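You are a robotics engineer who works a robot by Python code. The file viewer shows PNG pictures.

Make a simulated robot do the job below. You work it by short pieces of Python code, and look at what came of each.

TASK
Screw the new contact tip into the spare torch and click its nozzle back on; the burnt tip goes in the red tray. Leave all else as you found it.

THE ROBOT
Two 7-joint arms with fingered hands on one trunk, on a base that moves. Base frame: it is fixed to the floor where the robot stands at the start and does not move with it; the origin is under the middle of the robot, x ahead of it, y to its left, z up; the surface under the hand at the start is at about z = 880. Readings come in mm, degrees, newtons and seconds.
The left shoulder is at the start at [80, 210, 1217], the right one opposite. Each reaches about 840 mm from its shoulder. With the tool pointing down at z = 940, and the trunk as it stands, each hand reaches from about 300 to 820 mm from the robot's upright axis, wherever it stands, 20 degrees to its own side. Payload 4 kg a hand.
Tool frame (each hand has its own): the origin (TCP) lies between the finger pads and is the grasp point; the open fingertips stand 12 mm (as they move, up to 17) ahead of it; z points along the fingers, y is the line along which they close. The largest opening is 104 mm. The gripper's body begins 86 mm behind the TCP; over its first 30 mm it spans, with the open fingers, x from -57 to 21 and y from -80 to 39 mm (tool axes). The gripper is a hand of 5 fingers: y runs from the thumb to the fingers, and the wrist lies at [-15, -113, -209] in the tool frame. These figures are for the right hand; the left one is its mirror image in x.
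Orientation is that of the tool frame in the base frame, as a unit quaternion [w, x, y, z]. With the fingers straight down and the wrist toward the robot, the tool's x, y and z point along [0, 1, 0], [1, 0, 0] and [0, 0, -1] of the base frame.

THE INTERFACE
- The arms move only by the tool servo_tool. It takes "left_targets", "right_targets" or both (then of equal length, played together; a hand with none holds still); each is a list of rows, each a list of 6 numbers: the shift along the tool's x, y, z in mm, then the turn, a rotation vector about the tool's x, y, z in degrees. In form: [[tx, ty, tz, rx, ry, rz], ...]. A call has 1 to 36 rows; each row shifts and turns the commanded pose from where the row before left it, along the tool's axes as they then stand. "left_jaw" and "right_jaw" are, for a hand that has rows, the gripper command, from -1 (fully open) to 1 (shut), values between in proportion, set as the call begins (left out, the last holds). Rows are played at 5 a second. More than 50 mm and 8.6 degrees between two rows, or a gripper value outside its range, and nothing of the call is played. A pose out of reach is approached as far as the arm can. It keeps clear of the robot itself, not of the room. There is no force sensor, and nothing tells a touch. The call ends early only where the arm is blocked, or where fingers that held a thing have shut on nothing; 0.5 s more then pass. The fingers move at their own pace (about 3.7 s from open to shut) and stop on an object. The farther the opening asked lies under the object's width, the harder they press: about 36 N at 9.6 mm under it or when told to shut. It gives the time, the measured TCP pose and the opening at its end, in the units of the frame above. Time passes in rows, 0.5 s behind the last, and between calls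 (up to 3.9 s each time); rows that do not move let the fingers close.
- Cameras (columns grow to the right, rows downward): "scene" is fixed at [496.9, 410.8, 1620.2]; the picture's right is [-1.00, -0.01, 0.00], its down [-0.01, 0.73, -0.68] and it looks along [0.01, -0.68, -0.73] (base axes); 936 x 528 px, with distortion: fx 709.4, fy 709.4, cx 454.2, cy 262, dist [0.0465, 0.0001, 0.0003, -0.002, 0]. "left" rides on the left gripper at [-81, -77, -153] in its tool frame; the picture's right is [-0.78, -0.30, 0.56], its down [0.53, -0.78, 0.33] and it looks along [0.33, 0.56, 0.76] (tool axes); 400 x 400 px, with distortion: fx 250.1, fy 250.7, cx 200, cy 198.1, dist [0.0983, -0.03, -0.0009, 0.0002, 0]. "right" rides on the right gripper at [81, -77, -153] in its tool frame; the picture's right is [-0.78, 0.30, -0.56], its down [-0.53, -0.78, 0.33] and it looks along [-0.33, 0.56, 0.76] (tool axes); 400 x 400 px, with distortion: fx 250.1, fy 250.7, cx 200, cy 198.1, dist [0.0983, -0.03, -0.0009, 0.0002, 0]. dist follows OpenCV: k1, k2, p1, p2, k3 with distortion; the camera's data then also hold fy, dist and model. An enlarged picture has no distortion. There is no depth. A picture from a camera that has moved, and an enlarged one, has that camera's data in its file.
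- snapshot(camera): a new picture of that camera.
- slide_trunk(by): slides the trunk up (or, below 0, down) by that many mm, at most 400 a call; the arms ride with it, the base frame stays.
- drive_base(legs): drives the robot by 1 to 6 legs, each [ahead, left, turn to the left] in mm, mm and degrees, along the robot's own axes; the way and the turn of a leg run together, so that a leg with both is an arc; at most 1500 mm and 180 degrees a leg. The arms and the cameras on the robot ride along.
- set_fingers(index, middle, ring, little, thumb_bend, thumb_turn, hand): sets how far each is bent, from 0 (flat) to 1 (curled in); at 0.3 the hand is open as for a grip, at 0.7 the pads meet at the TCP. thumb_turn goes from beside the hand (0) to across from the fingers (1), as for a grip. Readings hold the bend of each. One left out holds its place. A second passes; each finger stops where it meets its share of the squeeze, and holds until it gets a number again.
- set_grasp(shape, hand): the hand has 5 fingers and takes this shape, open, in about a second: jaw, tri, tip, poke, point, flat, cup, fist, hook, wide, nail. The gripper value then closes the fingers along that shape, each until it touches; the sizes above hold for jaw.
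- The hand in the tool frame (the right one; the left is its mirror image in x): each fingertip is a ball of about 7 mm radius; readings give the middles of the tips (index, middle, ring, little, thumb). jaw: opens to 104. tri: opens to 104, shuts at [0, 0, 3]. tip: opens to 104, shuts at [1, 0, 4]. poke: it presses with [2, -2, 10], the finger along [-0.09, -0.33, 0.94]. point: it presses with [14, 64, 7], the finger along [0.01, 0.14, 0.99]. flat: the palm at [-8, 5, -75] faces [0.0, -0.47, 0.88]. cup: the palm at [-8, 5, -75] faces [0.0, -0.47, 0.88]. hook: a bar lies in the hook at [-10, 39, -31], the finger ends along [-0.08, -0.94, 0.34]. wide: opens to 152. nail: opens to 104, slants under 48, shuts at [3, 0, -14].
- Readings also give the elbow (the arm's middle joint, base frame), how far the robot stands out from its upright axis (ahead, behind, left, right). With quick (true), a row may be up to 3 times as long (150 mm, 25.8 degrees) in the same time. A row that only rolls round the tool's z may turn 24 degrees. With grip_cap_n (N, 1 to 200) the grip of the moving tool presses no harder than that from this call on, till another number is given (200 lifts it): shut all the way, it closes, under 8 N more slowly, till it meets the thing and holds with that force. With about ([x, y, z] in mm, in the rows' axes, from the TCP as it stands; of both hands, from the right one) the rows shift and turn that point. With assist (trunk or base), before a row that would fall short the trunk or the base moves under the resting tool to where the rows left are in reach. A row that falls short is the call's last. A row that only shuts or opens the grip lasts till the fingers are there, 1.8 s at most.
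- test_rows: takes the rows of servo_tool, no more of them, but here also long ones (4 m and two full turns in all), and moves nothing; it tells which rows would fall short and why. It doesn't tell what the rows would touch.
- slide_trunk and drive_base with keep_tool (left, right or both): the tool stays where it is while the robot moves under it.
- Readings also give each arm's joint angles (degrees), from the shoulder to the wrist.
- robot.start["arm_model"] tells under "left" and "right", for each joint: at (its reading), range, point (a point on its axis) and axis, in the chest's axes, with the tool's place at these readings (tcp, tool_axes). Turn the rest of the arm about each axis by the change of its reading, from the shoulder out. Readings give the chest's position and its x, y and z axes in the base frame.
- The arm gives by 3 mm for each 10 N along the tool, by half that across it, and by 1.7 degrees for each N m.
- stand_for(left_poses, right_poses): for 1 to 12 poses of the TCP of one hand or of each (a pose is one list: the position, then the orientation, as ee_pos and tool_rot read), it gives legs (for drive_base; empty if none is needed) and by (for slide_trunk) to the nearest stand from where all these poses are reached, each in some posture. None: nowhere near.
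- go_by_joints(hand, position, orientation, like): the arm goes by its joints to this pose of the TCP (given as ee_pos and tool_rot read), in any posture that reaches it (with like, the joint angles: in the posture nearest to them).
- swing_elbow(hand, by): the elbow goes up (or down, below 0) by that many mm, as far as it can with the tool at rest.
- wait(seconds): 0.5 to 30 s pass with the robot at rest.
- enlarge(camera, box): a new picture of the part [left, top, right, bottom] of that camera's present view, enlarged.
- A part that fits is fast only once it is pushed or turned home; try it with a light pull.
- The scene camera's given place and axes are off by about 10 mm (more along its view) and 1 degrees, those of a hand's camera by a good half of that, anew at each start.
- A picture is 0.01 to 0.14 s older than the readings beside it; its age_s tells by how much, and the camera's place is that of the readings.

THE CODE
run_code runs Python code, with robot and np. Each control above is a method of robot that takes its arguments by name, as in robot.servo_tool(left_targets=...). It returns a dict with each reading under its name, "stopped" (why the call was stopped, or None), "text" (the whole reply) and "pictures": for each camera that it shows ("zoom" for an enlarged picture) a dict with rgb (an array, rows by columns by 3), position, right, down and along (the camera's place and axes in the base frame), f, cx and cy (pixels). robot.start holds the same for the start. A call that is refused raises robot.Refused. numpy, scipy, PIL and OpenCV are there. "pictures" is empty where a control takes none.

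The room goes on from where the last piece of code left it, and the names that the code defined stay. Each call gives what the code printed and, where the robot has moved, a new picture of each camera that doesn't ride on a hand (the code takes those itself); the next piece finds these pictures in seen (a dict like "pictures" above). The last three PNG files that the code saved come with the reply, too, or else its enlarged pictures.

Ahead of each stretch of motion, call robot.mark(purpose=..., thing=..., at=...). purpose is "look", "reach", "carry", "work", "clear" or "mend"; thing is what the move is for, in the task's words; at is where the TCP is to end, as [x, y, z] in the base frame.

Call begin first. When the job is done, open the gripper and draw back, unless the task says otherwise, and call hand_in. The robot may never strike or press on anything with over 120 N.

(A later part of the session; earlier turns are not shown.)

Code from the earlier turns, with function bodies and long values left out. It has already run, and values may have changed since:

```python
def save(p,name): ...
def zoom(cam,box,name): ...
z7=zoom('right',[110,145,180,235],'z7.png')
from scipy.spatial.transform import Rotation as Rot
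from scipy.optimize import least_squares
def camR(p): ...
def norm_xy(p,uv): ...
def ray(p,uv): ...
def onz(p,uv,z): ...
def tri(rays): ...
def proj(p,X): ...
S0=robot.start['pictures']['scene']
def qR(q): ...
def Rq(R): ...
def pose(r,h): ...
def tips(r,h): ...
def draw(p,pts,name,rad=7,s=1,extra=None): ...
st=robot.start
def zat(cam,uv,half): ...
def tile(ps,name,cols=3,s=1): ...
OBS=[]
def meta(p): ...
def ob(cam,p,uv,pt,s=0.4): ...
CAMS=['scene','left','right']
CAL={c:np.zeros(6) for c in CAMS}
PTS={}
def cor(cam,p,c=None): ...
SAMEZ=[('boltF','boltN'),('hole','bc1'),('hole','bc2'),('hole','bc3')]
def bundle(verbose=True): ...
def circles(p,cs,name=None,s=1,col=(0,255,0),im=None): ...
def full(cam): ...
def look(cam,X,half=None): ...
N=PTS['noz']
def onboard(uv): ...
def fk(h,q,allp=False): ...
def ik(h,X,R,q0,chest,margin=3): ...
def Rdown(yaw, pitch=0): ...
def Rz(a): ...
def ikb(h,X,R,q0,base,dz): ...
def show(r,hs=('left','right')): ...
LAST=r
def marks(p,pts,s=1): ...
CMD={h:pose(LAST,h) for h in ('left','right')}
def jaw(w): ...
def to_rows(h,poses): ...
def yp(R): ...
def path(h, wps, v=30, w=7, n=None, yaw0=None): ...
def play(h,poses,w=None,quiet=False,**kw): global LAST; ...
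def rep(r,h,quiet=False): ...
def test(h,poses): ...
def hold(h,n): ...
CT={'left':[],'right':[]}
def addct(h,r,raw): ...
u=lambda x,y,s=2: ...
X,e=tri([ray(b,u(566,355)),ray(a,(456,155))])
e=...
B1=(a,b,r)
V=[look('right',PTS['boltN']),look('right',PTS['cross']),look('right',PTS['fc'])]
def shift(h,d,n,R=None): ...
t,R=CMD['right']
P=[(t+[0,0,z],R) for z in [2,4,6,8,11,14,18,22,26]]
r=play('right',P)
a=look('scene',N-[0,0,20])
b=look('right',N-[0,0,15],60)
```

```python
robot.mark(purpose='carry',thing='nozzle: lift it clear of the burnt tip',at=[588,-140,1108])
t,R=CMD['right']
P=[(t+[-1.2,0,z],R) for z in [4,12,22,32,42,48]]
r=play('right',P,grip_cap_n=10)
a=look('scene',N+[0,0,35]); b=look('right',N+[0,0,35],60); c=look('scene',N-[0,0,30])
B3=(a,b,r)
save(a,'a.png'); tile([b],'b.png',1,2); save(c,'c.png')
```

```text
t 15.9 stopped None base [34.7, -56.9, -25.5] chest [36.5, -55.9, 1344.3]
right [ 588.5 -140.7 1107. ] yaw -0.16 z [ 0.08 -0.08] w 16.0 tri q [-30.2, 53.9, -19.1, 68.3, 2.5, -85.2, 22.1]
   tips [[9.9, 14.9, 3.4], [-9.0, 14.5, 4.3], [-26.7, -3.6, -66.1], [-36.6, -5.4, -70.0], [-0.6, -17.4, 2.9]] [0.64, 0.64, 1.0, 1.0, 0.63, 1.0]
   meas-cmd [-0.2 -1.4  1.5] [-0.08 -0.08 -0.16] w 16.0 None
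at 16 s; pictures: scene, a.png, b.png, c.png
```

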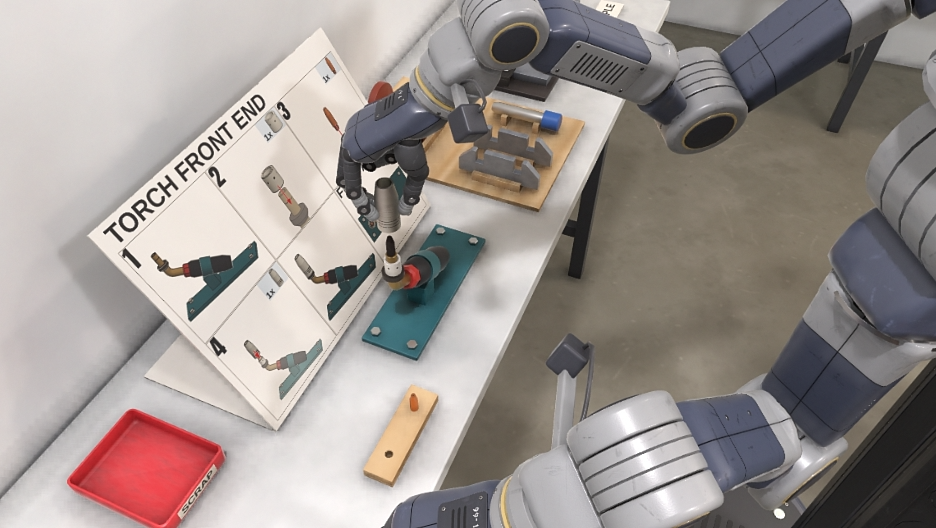

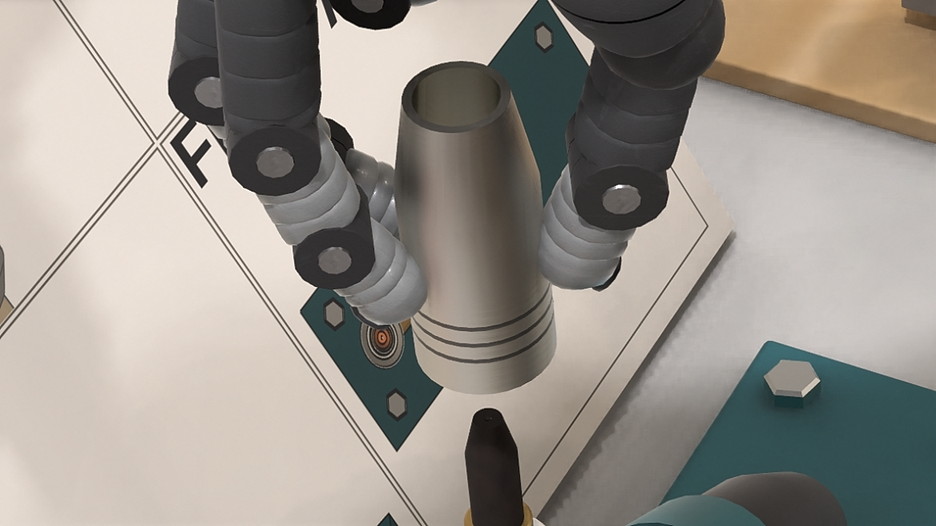

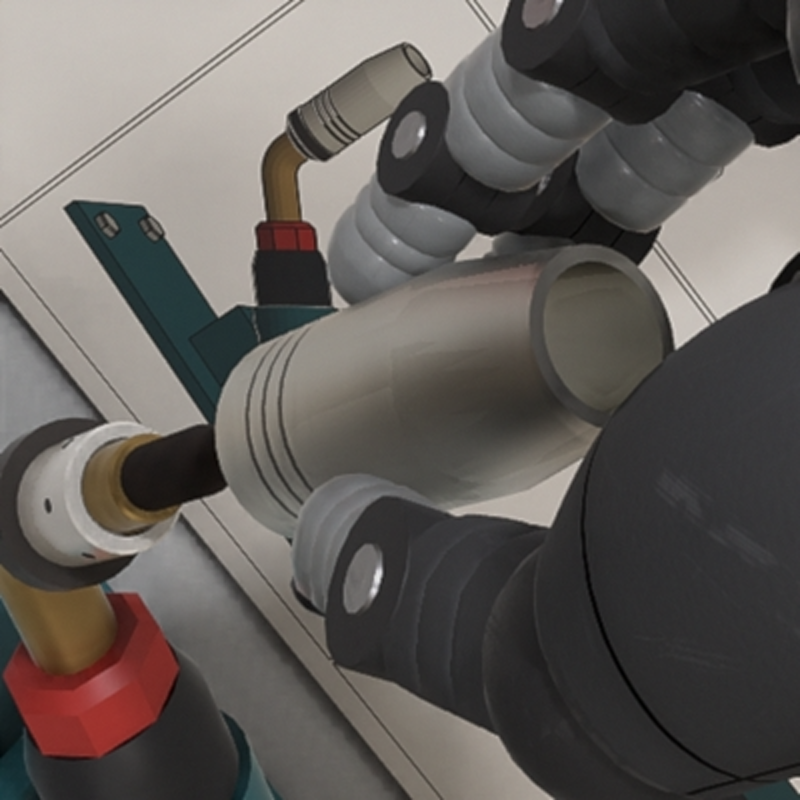

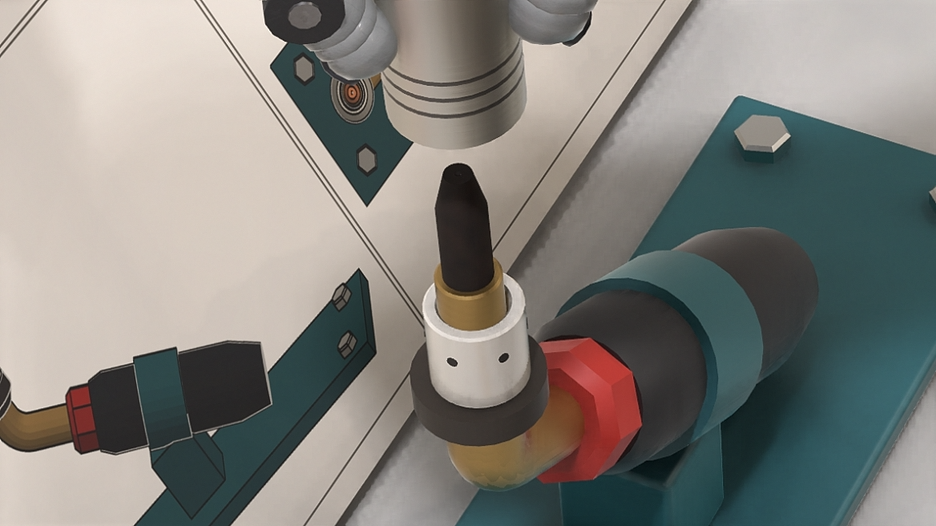

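```python
SEATED=c
def play2(PL,PR,wl=None,**kw):
    global LAST
    n=max(len(PL),len(PR)); PL=PL+[PL[-1]]*(n-len(PL)); PR=PR+[PR[-1]]*(n-len(PR))
    a=dict(left_targets=to_rows('left',PL),right_targets=to_rows('right',PR))
    tx=robot.test_rows(**a)['text']; print(tx)
    if not tx.startswith('every row'): return None
    if wl is not None: a['left_jaw']=jaw(wl)
    r=robot.servo_tool(**a,**kw); CMD['left']=PL[-1]; CMD['right']=PR[-1]; LAST=r; rep(r,'left'); rep(r,'right'); return r
def onaxis(p,uv,xy):
    return tri([ray(p,uv),(np.array([xy[0],xy[1],0.]),np.array([0,0,1.]))])
for nm,uv in [('top',(458,173)),('holder top',(469,273)),('diff top',(474,303)),('collar top',(480,379))]: print(nm,onaxis(c,uv,(589.1,-140.1)))
robot.mark(purpose='reach',thing='burnt tip',at=[589,-140,1047])
r=robot.set_grasp(shape='tip',hand='left'); show(r)
PR=path('right',[[555,-250,1110,15],[500,-390,1100,40]],v=30)
PL=path('left',[[570,-20,1095,-65],[589,-136,1090,-120],[589,-140,1074,-125]],v=30,w=7.5)
print(len(PR),len(PL))
r=play2(PL,PR,wl=30)
BT=np.array([589.1,-140.1,1059.3])
a=look('scene',BT); b=look('left',BT-[0,0,5],45); c=look('right',BT)
draw(a,tips(r,'left'),'a.png'); draw(marks(b,[BT]),tips(r,'left'),'b.png',s=2); draw(marks(c,[BT]),tips(r,'left'),'c.png',s=2)
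```

```text
top (array([ 589.07, -140.1 , 1059.58]), [0.03, 0.03])
holder top (array([ 589.11, -140.1 , 1032.2 ]), [0.01, 0.01])
diff top (array([ 588.96, -140.12, 1023.66]), [0.14, 0.14])
collar top (array([ 589.22, -140.08, 1001.65]), [0.12, 0.12])
t 16.8 stopped None base [34.7, -56.9, -25.5] chest [36.5, -55.9, 1344.3]
left [ 514.6  212.3 1042.5] yaw -0.16 z [-0.32 -0.16] w 98.2 tip q [34.2, 9.4, 25.5, 121.4, 16.6, -98.6, -28.1]
   tips [[-0.3, 58.3, 1.6], [8.5, -2.8, -44.9], [26.8, -7.1, -52.4], [36.6, -10.0, -56.6], [0.2, -58.8, 2.3]] [0.31, 0.92, 0.93, 0.93, 0.3, 0.97]
right [ 588.4 -140.7 1106.6] yaw -0.16 z [-0.   -0.16] w 16.0 tri q [-30.2, 53.9, -19.2, 68.3, 2.4, -85.1, 22.0]
   tips [[8.5, 15.5, 4.8], [-9.0, 14.5, 4.3], [-26.7, -3.6, -66.1], [-36.6, -5.4, -70.0], [-0.6, -17.4, 2.9]] [0.63, 0.64, 1.0, 1.0, 0.63, 1.0]
11 19
every row is in reach
left fingertips at the last pose, as now bent (base frame): [[554.0, -188.0, 1074.0], [597.0, -143.0, 1121.0], [613.0, -149.0, 1128.0], [623.0, -154.0, 1133.0], [621.0, -92.0, 1074.0]]
right fingertips at the last pose, as now bent (base frame): [[504.0, -374.0, 1096.0], [515.0, -388.0, 1097.0], [511.0, -413.0, 1167.0], [518.0, -422.0, 1171.0], [484.0, -402.0, 1098.0]]
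t 21.7 stopped None base [34.7, -56.9, -25.5] chest [36.4, -59.0, 1344.1]
left [ 587.4 -140.9 1076.2] yaw -125.02 z [-0.21 -0.29] w 31.9 tip q [20.4, 54.9, -26.1, 61.9, 62.9, -110.6, -80.3]
   tips [[-0.2, 22.4, 4.0], [9.1, -4.1, -46.9], [24.8, -6.4, -54.9], [37.0, -7.8, -62.2], [0.6, -22.8, 2.9]] [0.58, 0.93, 0.95, 0.96, 0.58, 1.0]
   meas-cmd [-1.6 -0.9  2.2] [-0.29  0.21 -0.02] w 31.9 None
t 21.7 stopped None base [34.7, -56.9, -25.5] chest [36.4, -59.0, 1344.1]
right [ 497.2 -390.7 1101.4] yaw 39.84 z [0. 0.] w 16.0 tri q [5.8, 47.7, -8.8, 76.7, 40.2, -101.4, -47.8]
   tips [[8.5, 15.5, 4.8], [-9.0, 14.5, 4.3], [-26.7, -3.6, -66.1], [-36.6, -5.4, -70.0], [-0.6, -17.4, 2.9]] [0.63, 0.64, 1.0, 1.0, 0.63, 1.0]
   meas-cmd [-2.8 -0.7  1.4] [ 0.    0.   -0.16] w 16.0 None
at 22 s; pictures: scene, a.png, b.png, c.png
```

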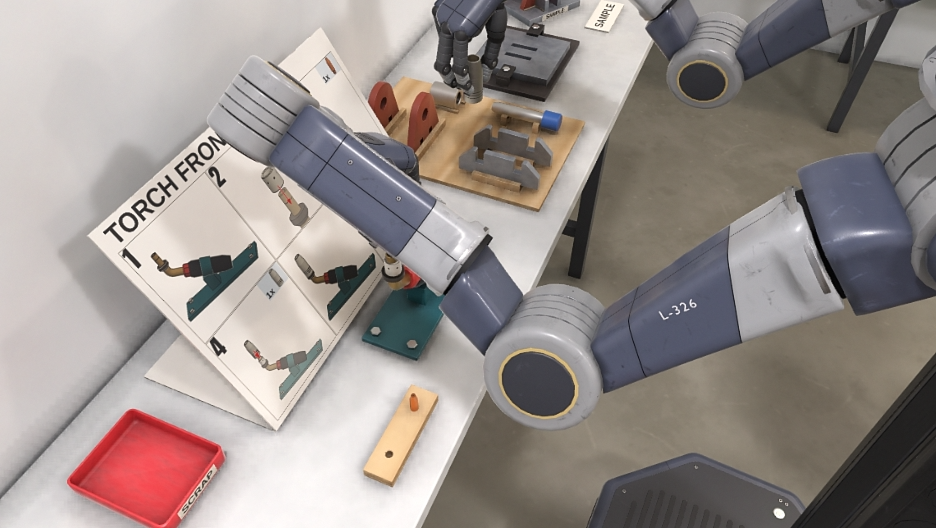

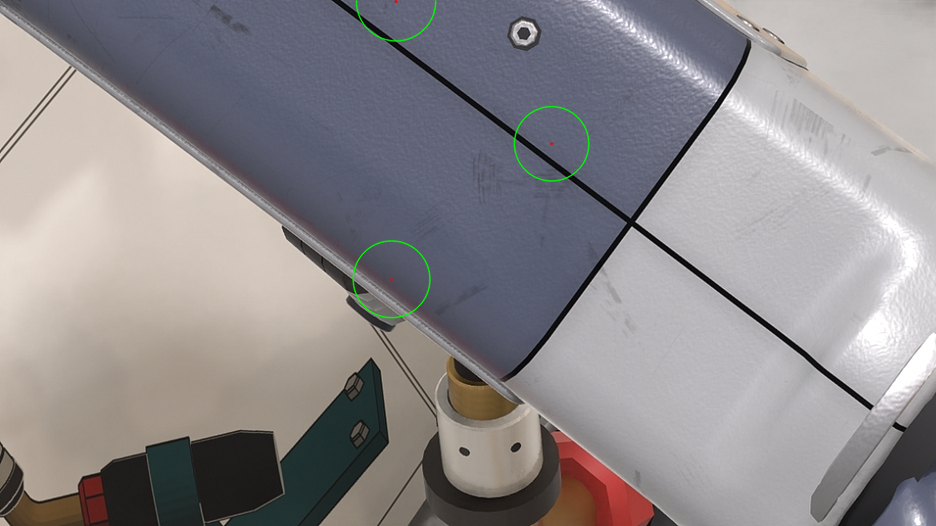

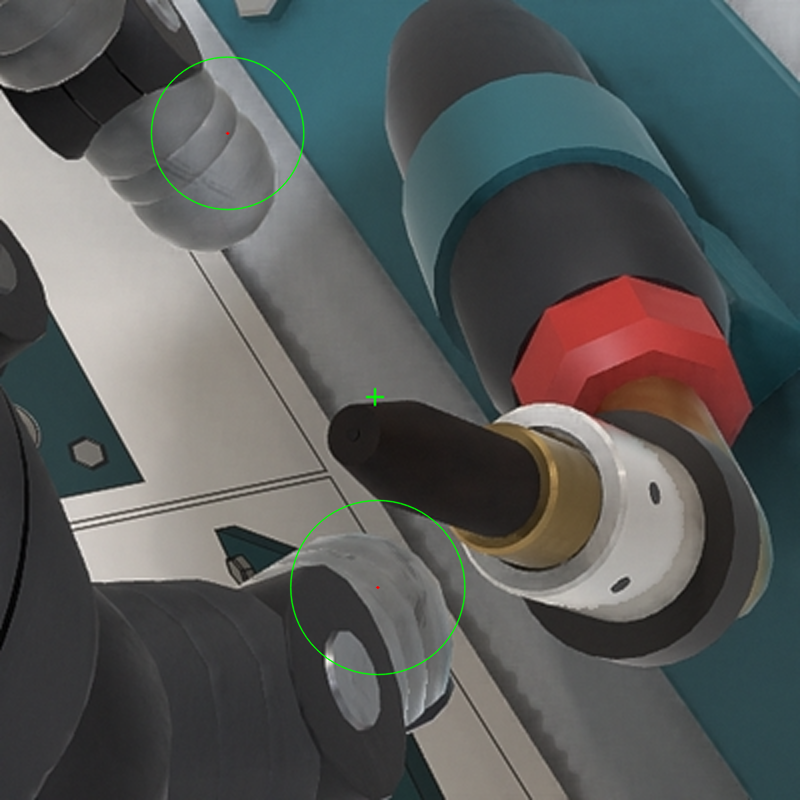

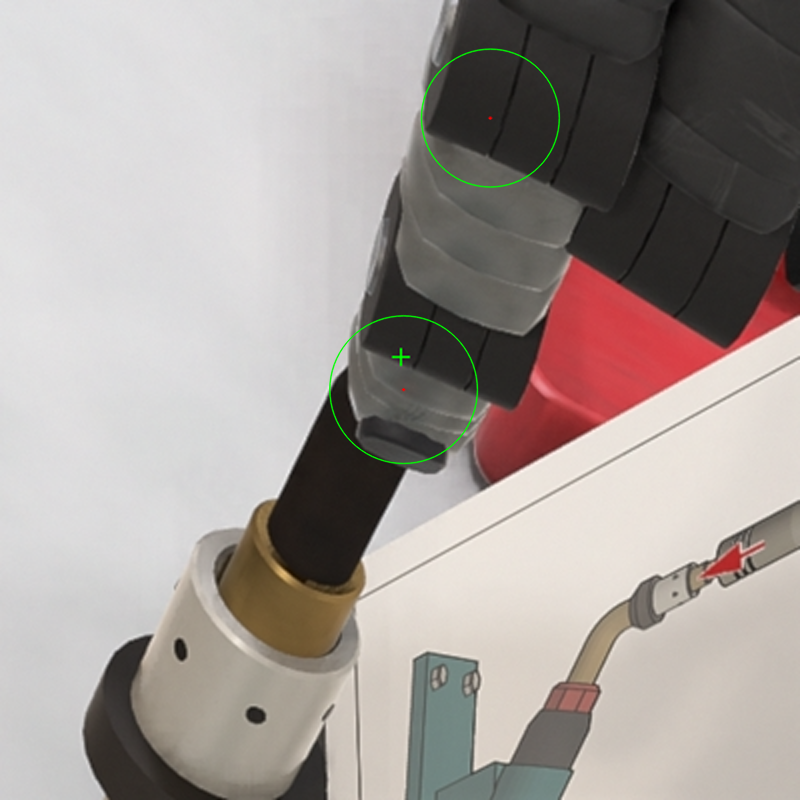

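```python
def toolfromcam(h,raw):
    pc=np.mean([c[0] for c in CT[h]],axis=0); Rc=Rot.from_matrix([c[1] for c in CT[h]]).mean().as_matrix()
    R=camR(raw)@Rc.T; return raw['position']-R@pc,R
print(CT['left'][0][0], b['raw'])
print(toolfromcam('left',b['raw'])[0])
b=look('left',BT-[0,0,5],45); c=look('right',BT)
print(b['raw']); t,R=toolfromcam('left',b['raw']); print(t,yp(R))
tp=np.array(r['left_fingertips'])@R.T+t
draw(marks(b,[BT]),tp,'b.png',s=2); draw(marks(c,[BT]),tp,'c.png',s=2)
V=[look('left',PTS[k]) for k in ['boltN','boltF','cross','dh','bc3']]+[look('right',PTS['boltN'])]
tile([marks(p,PTS.values()) for p in V],'t1.png')
```

```text
[ -82.6   -73.93 -152.09] {'position': array([ 566.6,  -32.3, 1228.2]), 'right': array([-0.47,  0.69, -0.56]), 'down': array([ 0.88,  0.33, -0.34]), 'along': array([-0.05, -0.65, -0.76]), 'f': 1117.4, 'cx': 115.9, 'cy': 11.0, 'age_s': 0.049}
[ 591.27 -140.71 1076.35]
{'position': array([ 566.6,  -32.3, 1228.2]), 'right': array([-0.47,  0.69, -0.56]), 'down': array([ 0.88,  0.33, -0.34]), 'along': array([-0.05, -0.65, -0.76]), 'f': 1117.4, 'cx': 115.9, 'cy': 11.0, 'age_s': 0.049}
[ 591.27 -140.71 1076.35] (np.float64(-125.0772284790095), np.float64(0.23218555674447397))
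at 22 s; pictures: b.png, c.png, t1.png
```

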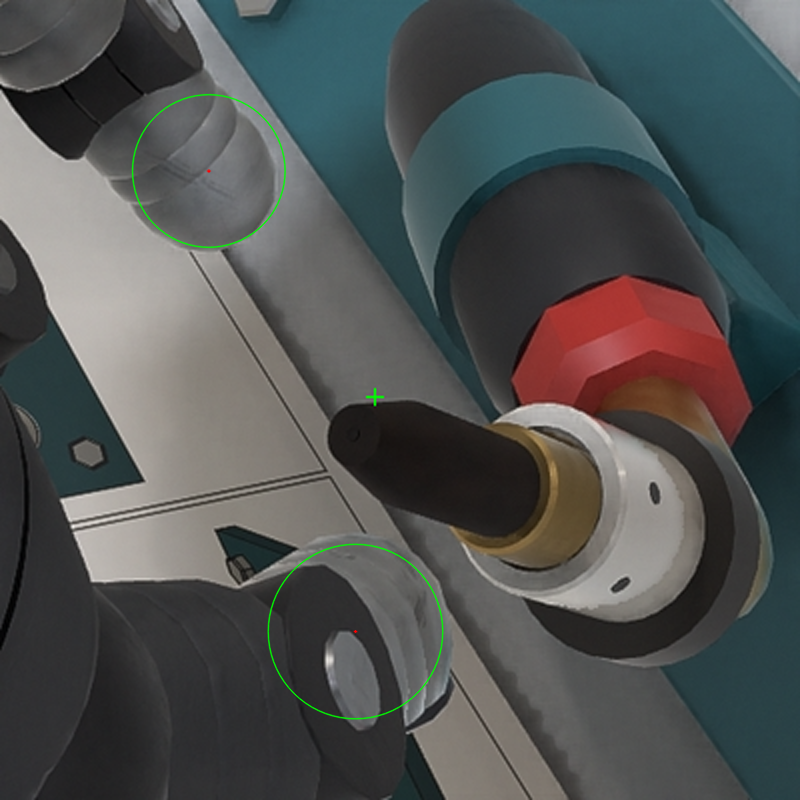

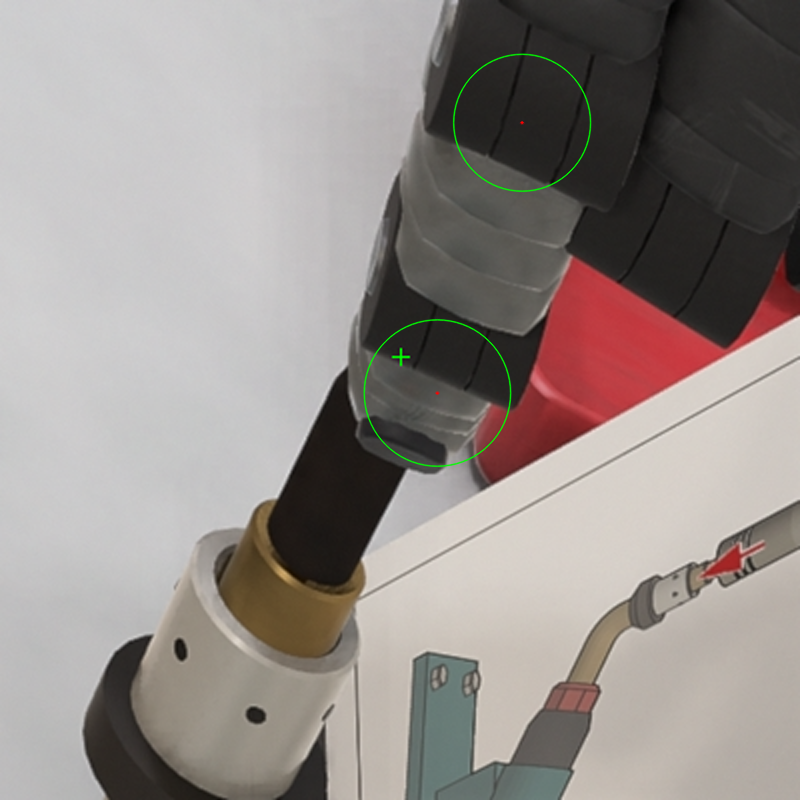

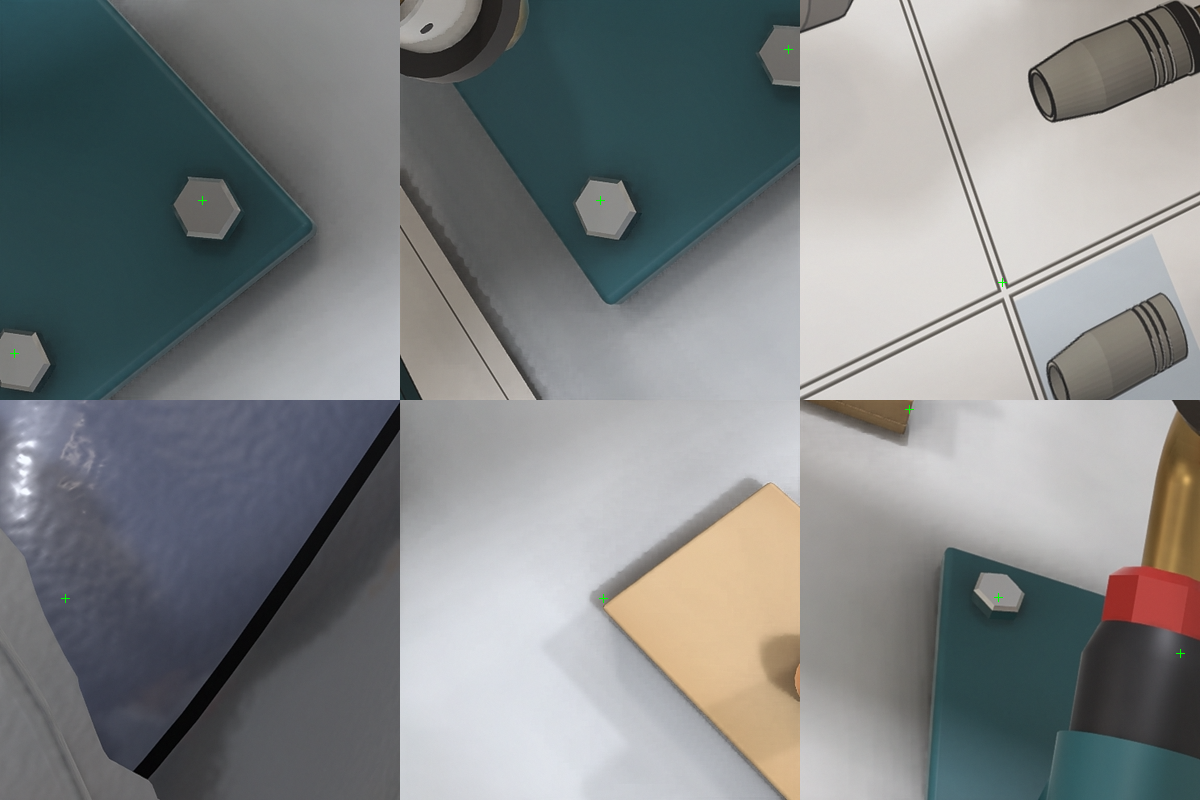

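```python
RCT={'right':Rot.from_matrix([c_[1] for c_ in CT['right']]).mean().as_matrix()}
M=np.diag([-1.,1,1]); RCT['left']=M@RCT['right']@M
print(np.degrees(Rot.from_matrix(RCT['left'].T@CT['left'][0][1]).as_rotvec()))
PCT={'right':np.array([81,-77,-153.]),'left':np.array([-81,-77,-153.])}
STOPS={}; SP={}
def stop(name,h,r,raw):
    t,R=pose(r,h); R2=camR(raw)@RCT[h].T; t2=raw['position']-R2@PCT[h]
    print(name,'cam-derived minus read',t2-t,np.degrees(Rot.from_matrix(R2@R.T).as_rotvec()))
    STOPS[name]=(h,(t+t2)/2,Rot.from_matrix([R,R2]).mean().as_matrix(),np.array(r[h+'_fingertips'])); SP[name]=STOPS[name][1:3]
stop('R0','right',st,z7); stop('L0','left',st,p0_left); stop('R1','right',B1[2],B1[1]['raw']); stop('L2','left',r,b['raw']); stop('R2','right',r,c['raw'])
O2=[] # (stop or 'scene', normalised xy, point name or (stop,tool point), sigma)
def o2(sn,p,uv,pt,s=.3): O2.append((sn,np.append(norm_xy(p,uv),1),pt,s))
for cam,p,uv,pt,s in OBS:
    sn={'scene':'scene','left':'L0','right':'R0'}[cam]
    if not isinstance(pt,str):
        k='L0' if cam=='left' else 'R0'; t,R=pose(st,STOPS[k][0]); pt=(k,R.T@(pt-t))
    o2(sn,p,uv,pt,s if s!=.4 else .3)
a1,b1,_=B1
o2('R1',b1,u(566,355),'noz')
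for i,ua,ub in [(0,(314,320),(388,173)),(1,(324,247),(498,243)),(4,(640,289),(278,678))]:
    o2('R1',b1,u(*ub),('R1',STOPS['R1'][3][i]),.7); o2('scene',a1,ua,('R1',STOPS['R1'][3][i]),.9)
o2('scene',SEATED,(458,173),'burnt'); o2('scene',SEATED,(469,273),'holder')
o2('L2',b,u(353,434),'burnt'); o2('L2',b,u(204,177),('L2',STOPS['L2'][3][0]),.6); o2('L2',b,u(358,627),('L2',STOPS['L2'][3][4]),.7)
o2('L2',V[0],(205,207),'boltN'); o2('L2',V[1],(204,206),'boltF'); o2('L2',V[2],(206,293),'cross'); o2('L2',V[4],(203,207),'bc3'); o2('R2',V[5],(199,190),'boltN')
o2('R2',c,u(310,546),'holder',.4)
SAMEXY=[('noz','burnt'),('burnt','holder')]
def camof(sn,x=None):
    if sn=='scene':
        q=cor('scene',S0); return q['position'],camR(q)
    h=STOPS[sn][0]; t,R=SP[sn]; return camtool(h,t,R)
def camtool(h,t=np.zeros(3),R=np.eye(3)):
    return t+R@(PCT[h]+RCT[h]@CAL[h][:3]),R@RCT[h]@Rot.from_rotvec(np.radians(CAL[h][3:])).as_matrix()
def withcam(p,oR):
    q=dict(p); q['position']=oR[0]; q['right'],q['down'],q['along']=oR[1].T; return q
RS0=camR(S0)
def bundle2():
    names=sorted({o[2] for o in O2 if isinstance(o[2],str)}); sn=list(STOPS); n0=18+6*len(sn)
    rv=lambda v: Rot.from_rotvec(np.radians(v)).as_matrix()
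    for n in names:
        if n not in PTS:
            rs=[(camof(o[0])[0],camof(o[0])[1]@o[1]/np.linalg.norm(o[1])) for o in O2 if isinstance(o[2],str) and o[2]==n]; PTS[n]=tri(rs)[0]
    def f(x):
        for i,c_ in enumerate(CAMS): CAL[c_]=x[6*i:6*i+6]
        out=[]; C={'scene':(S0['position']+RS0@x[:3],RS0@rv(x[3:6]))}
        for i,k in enumerate(sn):
            d=x[18+6*i:24+6*i]; SP[k]=(STOPS[k][1]+d[:3],rv(d[3:])@STOPS[k][2]); C[k]=camof(k)
        P=dict(zip(names,x[n0:].reshape(-1,3)))
        for k,v,pt,s in O2:
            X=P[pt] if isinstance(pt,str) else SP[pt[0]][0]+SP[pt[0]][1]@pt[1]
            c_=C[k][1].T@(X-C[k][0]); out+=list((c_[:2]-v[:2]*c_[2])/s)
        for i,(a_,b_) in enumerate([(10,1),(5,.6),(5,.6)]): out+=list(x[6*i:6*i+3]/a_)+list(x[6*i+3:6*i+6]/b_)
        out+=list((x[18:n0].reshape(-1,6)/[.7,.7,.7,.12,.12,.12]).ravel())
        for a_,b_ in SAMEZ: out.append((P[a_][2]-P[b_][2])/.3)
        for a_,b_ in SAMEXY: out+=list((P[a_][:2]-P[b_][:2])/.1)
        return np.array(out)
    s=least_squares(f,np.concatenate([CAL[c_] for c_ in CAMS]+[np.zeros(6*len(sn))]+[PTS[n] for n in names])); f(s.x)
    sd=np.sqrt(np.diag(np.linalg.inv(s.jac.T@s.jac)))
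    for i,c_ in enumerate(CAMS): print(c_,CAL[c_],sd[6*i:6*i+6])
    for i,k in enumerate(sn): print(k,SP[k][0],s.x[18+6*i:24+6*i])
    for i,n in enumerate(names): PTS[n]=s.x[n0+3*i:n0+3+3*i]; print(n,PTS[n],sd[n0+3*i:n0+3+3*i])
    res=s.fun[:2*len(O2)].reshape(-1,2); print('rms',np.sqrt((res**2).mean()))
    for o,r_ in zip(O2,res):
        if np.abs(r_).max()>2: print('  big',o[0],o[2],r_)
bundle2()
t,R=SP['L2']; print('burnt in tool',R.T@(PTS['burnt']-t), 'true-cmd',t-CMD['left'][0])
```

```text
[-0.05  0.1   0.01]
R0 cam-derived minus read [-0.47  1.08  0.07] [0.06 0.02 0.01]
L0 cam-derived minus read [ 2.83 -1.76 -1.12] [-0.05  0.1  -0.01]
R1 cam-derived minus read [-0.08 -0.03 -0.4 ] [-0.06 -0.02 -0.01]
L2 cam-derived minus read [ 0.8  -1.12 -0.95] [ 0.24 -0.06 -0.07]
R2 cam-derived minus read [-1.31  0.98  0.44] [-0.07  0.09  0.07]
scene [-8.17 -2.75 -3.96 -0.63 -0.51 -0.28] [3.22 4.11 2.2  0.28 0.23 0.13]
left [-1.14  3.7  -4.21 -0.3  -0.24  0.15] [0.84 0.73 0.79 0.18 0.21 0.14]
right [ 3.09 -4.49 -5.24 -0.24 -0.6  -0.06] [0.8  0.87 0.76 0.21 0.2  0.16]
R0 [ 537.95 -194.57 1075.68] [ 0.29 -0.11 -0.06  0.02  0.05 -0.02]
L0 [ 513.02  213.83 1042.84] [-0.29 -0.29  0.1  -0.04 -0.   -0.04]
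R1 [ 587.27 -137.78 1034.95] [ 0.51 -0.06  0.05  0.01 -0.01  0.  ]
L2 [ 587.42 -141.21 1075.73] [-0.38  0.25  0.   -0.03 -0.03  0.  ]
R2 [ 496.39 -390.   1101.5 ] [-0.16  0.21 -0.12 -0.   -0.02  0.02]
bc1 [613.63  54.82 893.17] [0.88 0.64 1.52]
bc2 [580.85  68.57 893.23] [0.81 0.62 1.53]
bc3 [567.66 -54.79 893.16] [0.63 0.66 1.49]
boltF [ 618.41 -135.24  892.73] [0.7  0.76 1.34]
boltN [ 570.73 -115.38  892.74] [0.61 0.66 1.31]
burnt [ 588.94 -139.54 1060.08] [0.49 0.54 0.76]
cross [ 727.76 -152.87 1005.04] [0.93 0.85 1.11]
dh [ 734.47 -286.95 1106.26] [1.08 1.29 1.09]
fc [718.85  -4.79 891.91] [1.06 0.73 1.59]
holder [ 588.93 -139.53 1032.78] [0.49 0.54 0.84]
hole [586.89  35.97 893.19] [0.78 0.63 1.5 ]
j23 [ 734.4  -300.08 1118.83] [1.1  1.35 1.1 ]
noz [ 588.94 -139.51 1065.26] [0.5  0.54 0.78]
pc [716.5  -26.03 902.47] [1.02 0.74 1.53]
rms 0.5341948382441462
burnt in tool [ 0.29 -2.32 15.63] true-cmd [-1.58 -1.21  1.73]
at 22 s; pictures: none, as the robot has not moved
```

```python
AX=PTS['holder'][:2].copy(); BT=PTS['burnt'].copy()
t,R=CMD['left']
P=[(t+d,R) for d in [[1,1,-5],[1.5,1.7,-14],[1.5,1.7,-23],[1.5,1.7,-28.5]]]
r=play('left',P,w=20)
LBOX=[160,165,260,265]
def lcam(box=None):
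    raw=robot.enlarge(camera='left',box=box or LBOX)['pictures']['zoom']; q=withcam(raw,camtool('left')); q['raw']=meta(raw); return q
LBOX=[165,200,245,280]
b=lcam(); c=look('right',BT-[0,0,20])
draw(marks(b,[[0,0,-13],[0,0,14.3]]),r['left_fingertips'],'b.png',s=2); tile([c],'c.png',1,2)
```

```text
t 23.0 stopped None base [34.7, -56.9, -25.5] chest [35.8, -59.6, 1345.4]
left [ 588.5 -138.  1050.6] yaw -125.02 z [-0.21 -0.29] w 17.4 tip q [20.7, 52.7, -26.8, 60.1, 61.5, -108.1, -83.4]
   tips [[-0.8, 10.2, 1.4], [9.2, -3.9, -51.4], [24.9, -6.7, -59.4], [35.5, -7.7, -66.1], [-0.6, -10.8, 0.8]] [0.7, 0.96, 0.98, 0.99, 0.64, 1.0]
   meas-cmd [-2.   0.3  5.1] [-0.29  0.21 -0.02] w 17.4 None
at 23 s; pictures: scene, b.png, c.png
```

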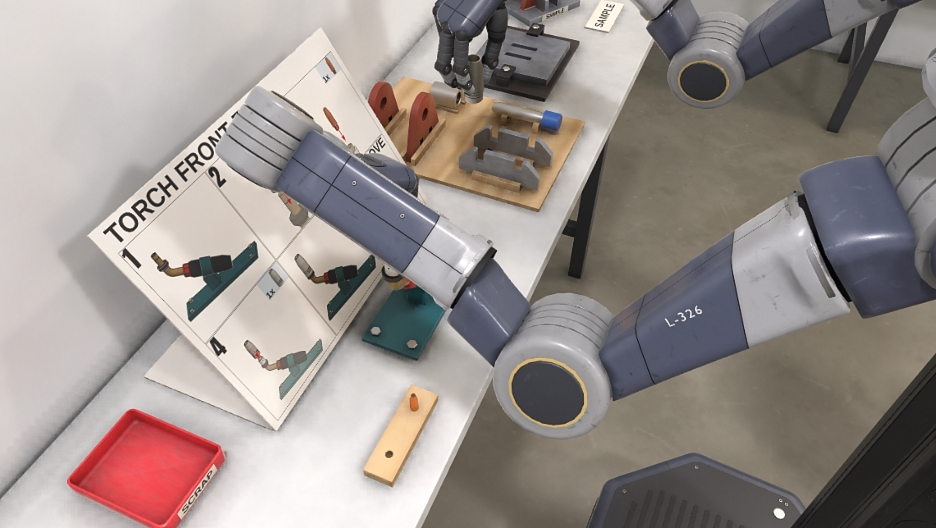

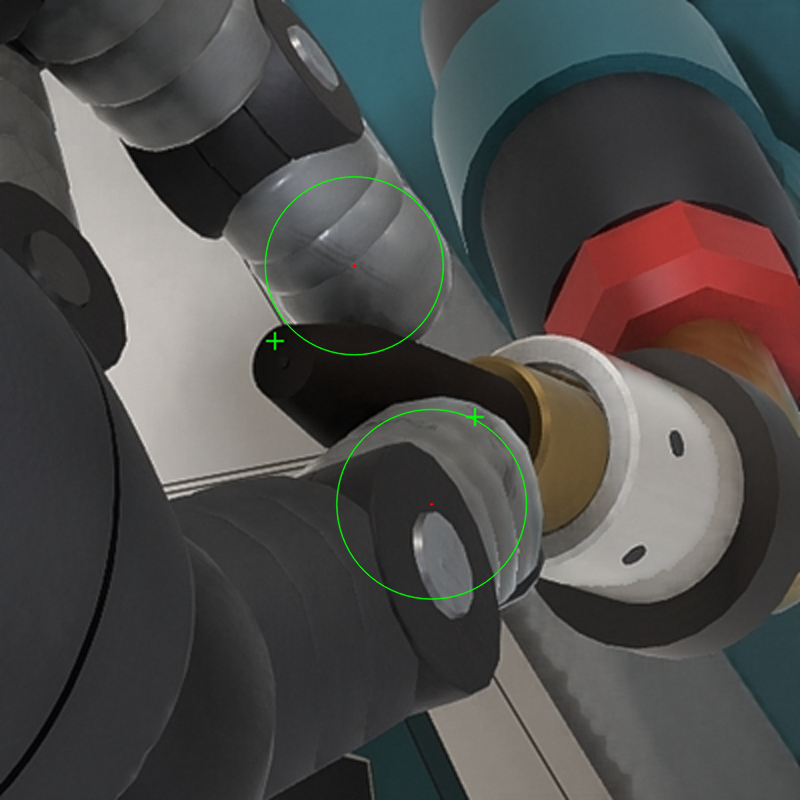

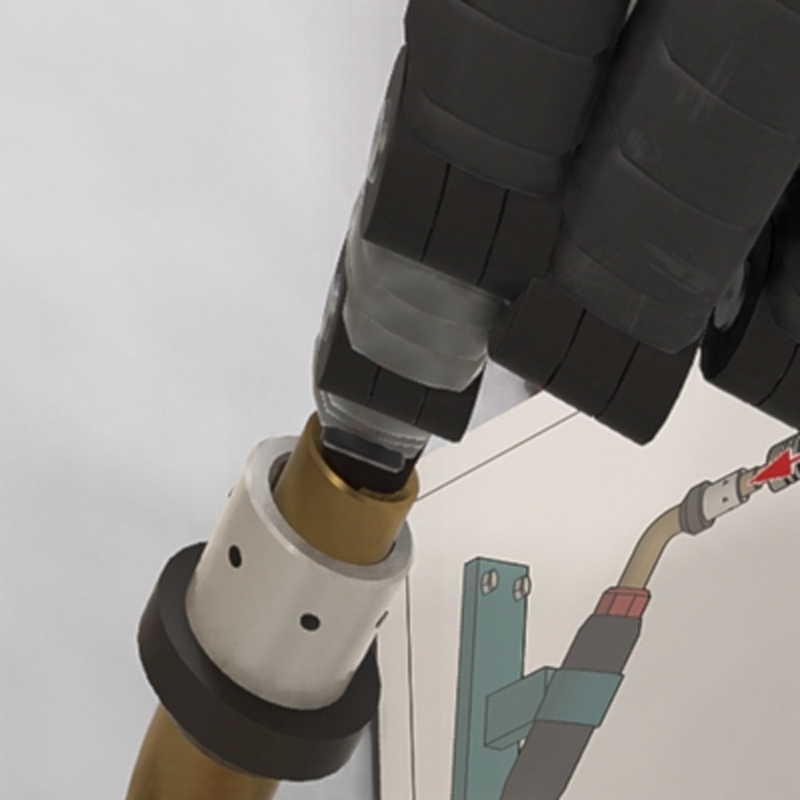

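```python
print(r['text'])
stop('L3','left',r,b['raw'])
t,R=STOPS['L3'][1:3]
o,d=ray(b,u(285,362))
for z in (-8,-9,-10,-11,-12,-13): print(z,o+d*(z-o[2])/d[2])
V=[look('left',PTS[k]) for k in ['boltN','cross','bc3']]
tile([marks(p,PTS.values()) for p in V],'t1.png')
b3=b
```

```text
time: 23.0
left_ee_pos: [588.5, -138.0, 1050.6]
left_tool_rot: [0.003, 0.954, -0.301, -0.001]
left_width: 17.4
left_shape: tip
left_bend: [0.7, 0.96, 0.98, 0.99, 0.64, 1.0]
left_fingertips: [[-0.8, 10.2, 1.4], [9.2, -3.9, -51.4], [24.9, -6.7, -59.4], [35.5, -7.7, -66.1], [-0.6, -10.8, 0.8]]
left_joint angles: [20.7, 52.7, -26.8, 60.1, 61.5, -108.1, -83.4]
left_elbow: [424.8, 87.9, 1149.3]
right_ee_pos: [496.6, -390.4, 1101.1]
right_tool_rot: [0.0, 0.424, 0.906, 0.0]
right_width: 16.0
right_shape: tri
right_bend: [0.63, 0.64, 1.0, 1.0, 0.63, 1.0]
right_fingertips: [[8.5, 15.5, 4.8], [-9.0, 14.5, 4.3], [-26.7, -3.6, -66.1], [-36.6, -5.4, -70.0], [-0.6, -17.4, 2.9]]
right_joint angles: [5.7, 47.7, -8.8, 76.6, 40.2, -101.3, -47.8]
right_elbow: [192.1, -388.6, 1127.3]
left joints allow a turn about the tool's z of: [90.0, -270.0]
trunk travel left (down, up): [-720.0, 120.0]
robot x, y, heading: [34.7, -56.9, -25.5]
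stands out: [628.0, 270.0, 361.0, 283.0]
chest position: [35.8, -59.6, 1345.4]
chest axes: [[0.9038, -0.4279, -0.0024], [0.428, 0.9038, -0.0001], [0.0022, -0.0009, 1.0]]
L3 cam-derived minus read [ 1.46 -0.96 -0.57] [ 0.18  0.   -0.06]
-8 [ 2.52  0.91 -8.  ]
-9 [ 1.97  0.35 -9.  ]
-10 [  1.41  -0.21 -10.  ]
-11 [  0.86  -0.78 -11.  ]
-12 [  0.3   -1.34 -12.  ]
-13 [ -0.26  -1.9  -13.  ]
at 23 s; pictures: t1.png
```

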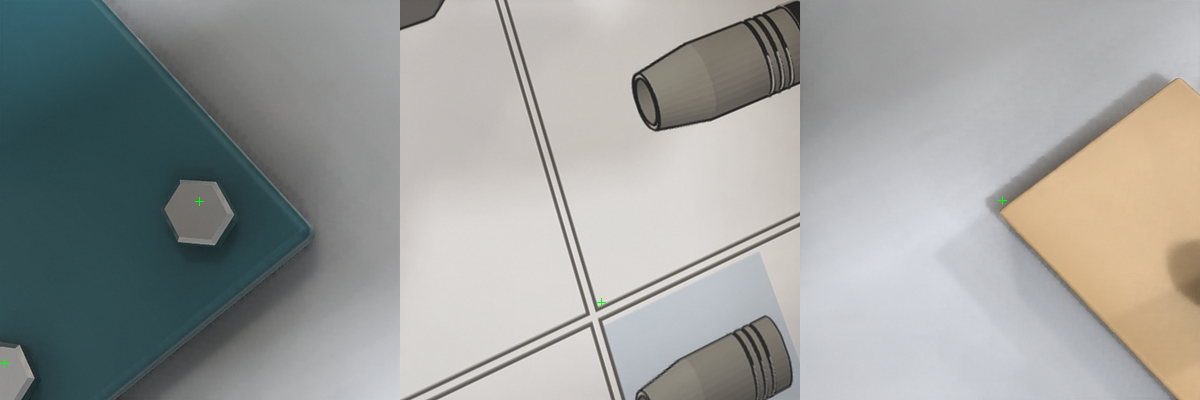

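```python
r=robot.wait(seconds=0.5); rep(r,'left')
b=lcam(); print(b['raw']['position'],b3['raw']['position'])
draw(marks(b,[[0,0,-13],[0,0,14.3]]),r['left_fingertips'],'b.png',s=2)
```

```text
t 23.5 stopped None base [34.7, -56.9, -25.5] chest [37.1, -58.8, 1343.8]
left [ 589.8 -138.9 1048.5] yaw -125.02 z [-0.29 -0.15] w 13.7 tip q [20.7, 52.6, -26.8, 60.1, 61.4, -108.0, -83.5]
   tips [[-0.3, 12.3, 3.0], [8.6, -3.4, -55.3], [24.6, -6.6, -62.2], [36.1, -7.2, -67.8], [0.2, -14.6, 1.1]] [0.67, 0.98, 1.0, 1.0, 0.65, 1.0]
   meas-cmd [-0.7 -0.6  3. ] [-0.15  0.29 -0.02] w 13.7 None
[ 569.1  -29.8 1199.9] [ 568.5  -29.1 1202.9]
at 23 s; pictures: scene, b.png
```

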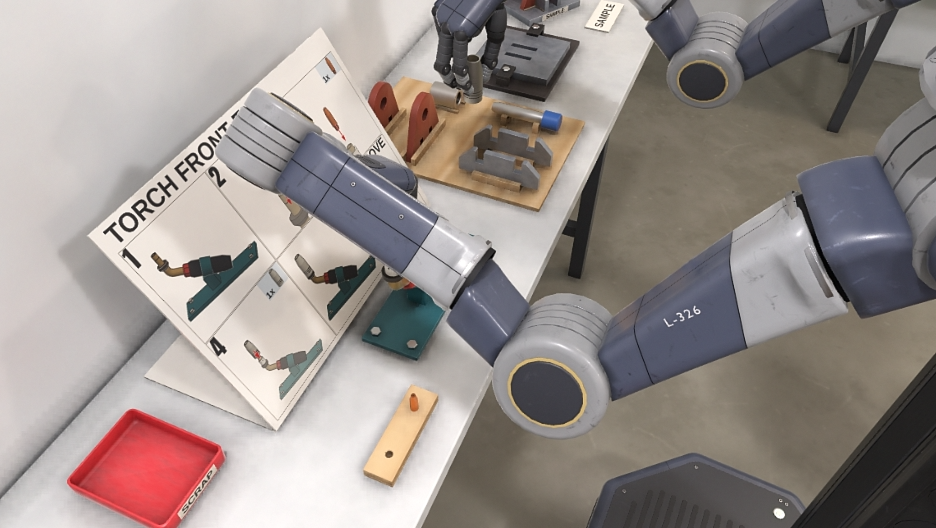

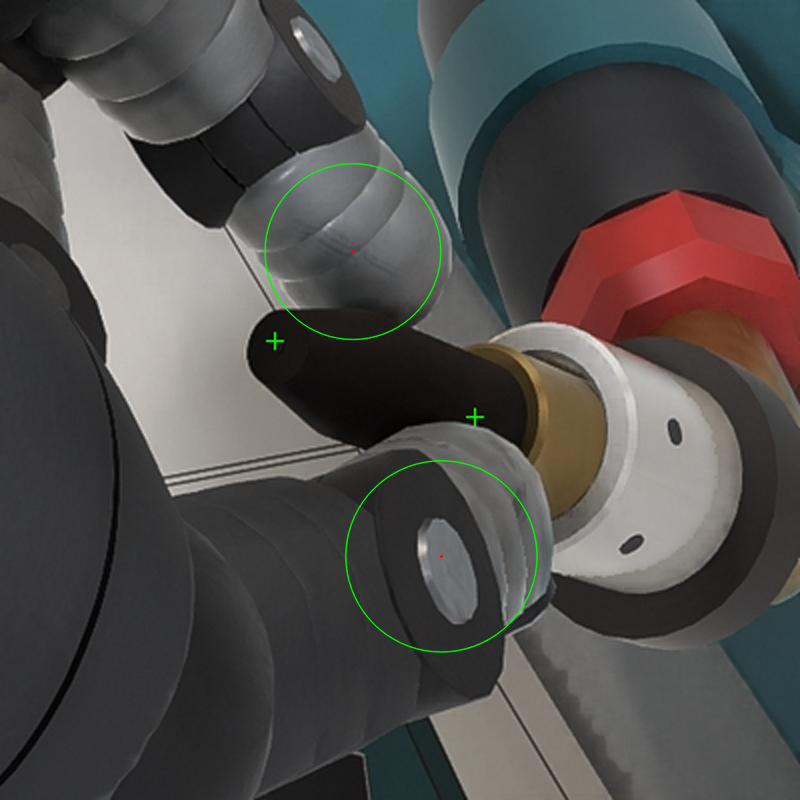

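```python
def turn(h,deg,dz=0,step=14,n=None,about=(0,0)):
    t,R=CMD[h]; n=n or int(np.ceil(abs(deg)/step+2))
    wt=np.minimum(np.minimum(np.arange(1,n+1),np.arange(n,0,-1))/3,1); us=np.cumsum(wt)/wt.sum()
    a=np.array([about[0],about[1],0]); c_=t+R@a
    return [(c_-Rz(deg*k)@R@a+[0,0,dz*k],Rz(deg*k)@R) for k in us]
P=shift('left',[0,0,-1.5],2); P+=[P[-1]]*3
r=play('left',P,w=0,grip_cap_n=16)
g0=lcam()
robot.mark(purpose='work',thing='burnt tip: unscrew it',at=[589,-140,1047])
r=play('left',turn('left',60,step=10))
g1=lcam(); c=look('right',BT-[0,0,20])
tile([g0,g1,c],'b.png',3,1.3)
```

```text
t 25.3 stopped None base [34.7, -56.9, -25.5] chest [35.8, -58.8, 1344.4]
left [ 588.5 -137.8 1048.1] yaw -125.02 z [-0.21 -0.29] w 8.2 tip q [20.8, 52.4, -26.9, 60.0, 61.3, -107.8, -83.7]
   tips [[-1.1, 8.5, 2.7], [8.3, -3.1, -57.4], [25.8, -5.2, -64.8], [37.0, -5.7, -69.7], [1.1, -10.7, 2.4]] [0.68, 1.0, 1.0, 1.0, 0.68, 1.0]
   meas-cmd [-2.   0.5  4.1] [-0.29  0.21 -0.02] w 8.2 None
t 27.3 stopped None base [34.7, -56.9, -25.5] chest [35.8, -58.3, 1344.9]
left [ 588.2 -138.  1047.8] yaw -64.93 z [ 0.01 -0.58] w 6.0 tip q [22.5, 32.4, -22.5, 92.2, 34.8, -89.8, -29.4]
   tips [[-6.8, 5.9, 2.6], [8.4, -1.7, -58.1], [25.0, -5.2, -64.6], [36.6, -5.1, -70.5], [3.3, -7.7, 1.3]] [0.71, 1.0, 1.0, 1.0, 0.68, 1.0]
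   meas-cmd [-2.3  0.3  3.8] [-0.58 -0.01  0.07] w 6.0 None
at 27 s; pictures: scene, b.png
```

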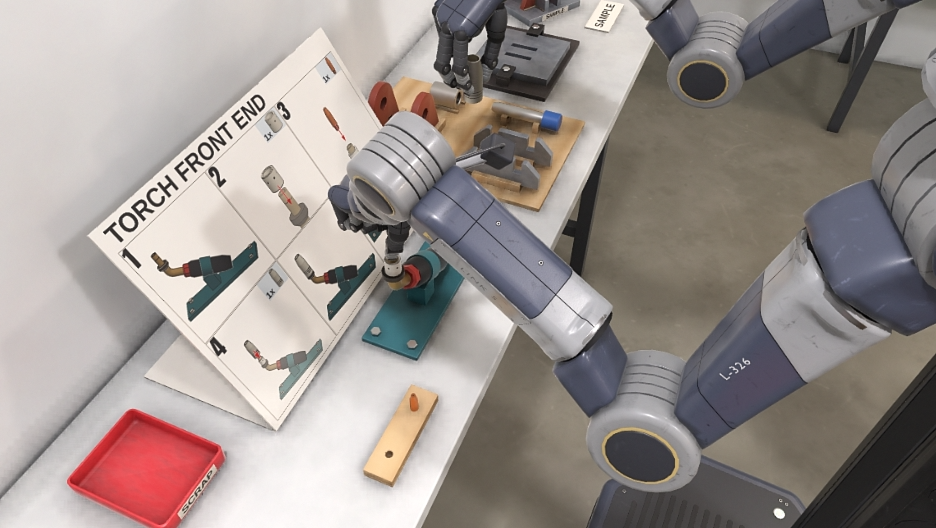

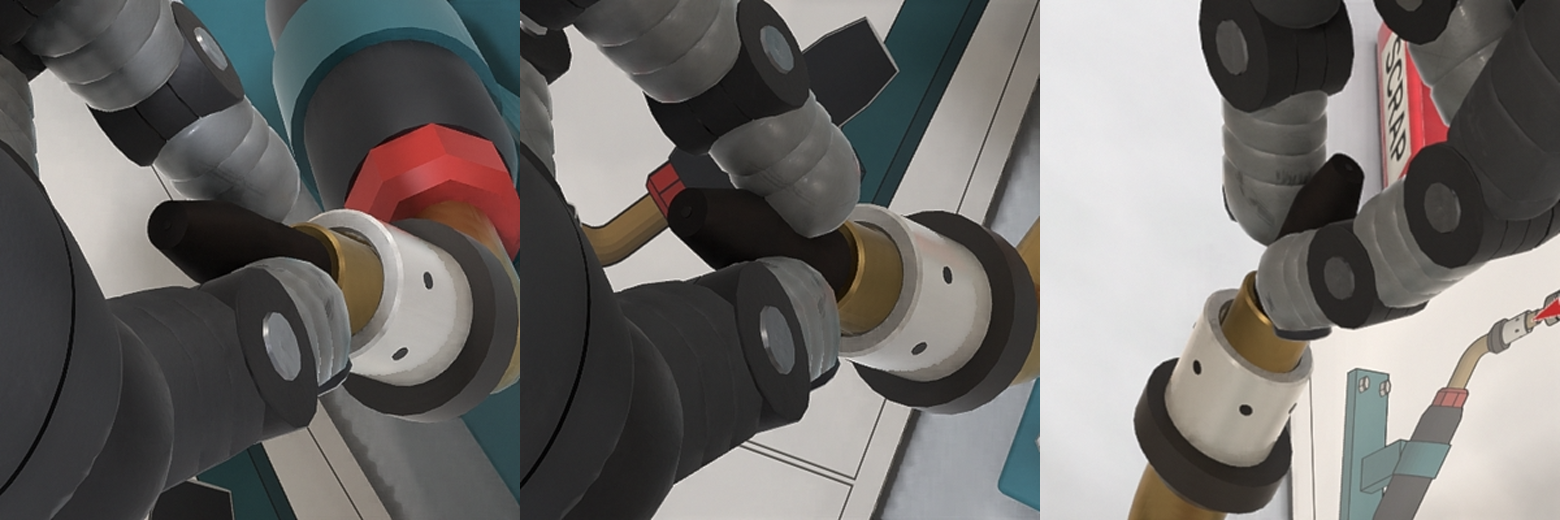

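```python
def bright(p,hi=70):
    q=dict(p); q['rgb']=np.clip(p['rgb'].astype(float)*255/hi,0,255).astype(np.uint8); return q
def avg(cam,box,n=6):
    ps=[robot.enlarge(camera=cam,box=box)['pictures']['zoom'] for i in range(n)]
    q=dict(ps[0]); q['rgb']=np.mean([p['rgb'] for p in ps],axis=0); return q
def crop(p,x0,y0,x1,y1):
    q=dict(p); q['rgb']=p['rgb'][y0:y1,x0:x1]; q['cx']=p['cx']-x0; q['cy']=p['cy']-y0; return q
g1a=avg('left',LBOX)
tile([crop(bright(p),100,120,260,260) for p in (b3,g0,g1a)],'b.png',3,3)
tile([crop(bright(SEATED),400,150,530,310),crop(bright(c),150,90,280,250)],'c.png',2,4)
```

```text
at 27 s; pictures: b.png, c.png
```

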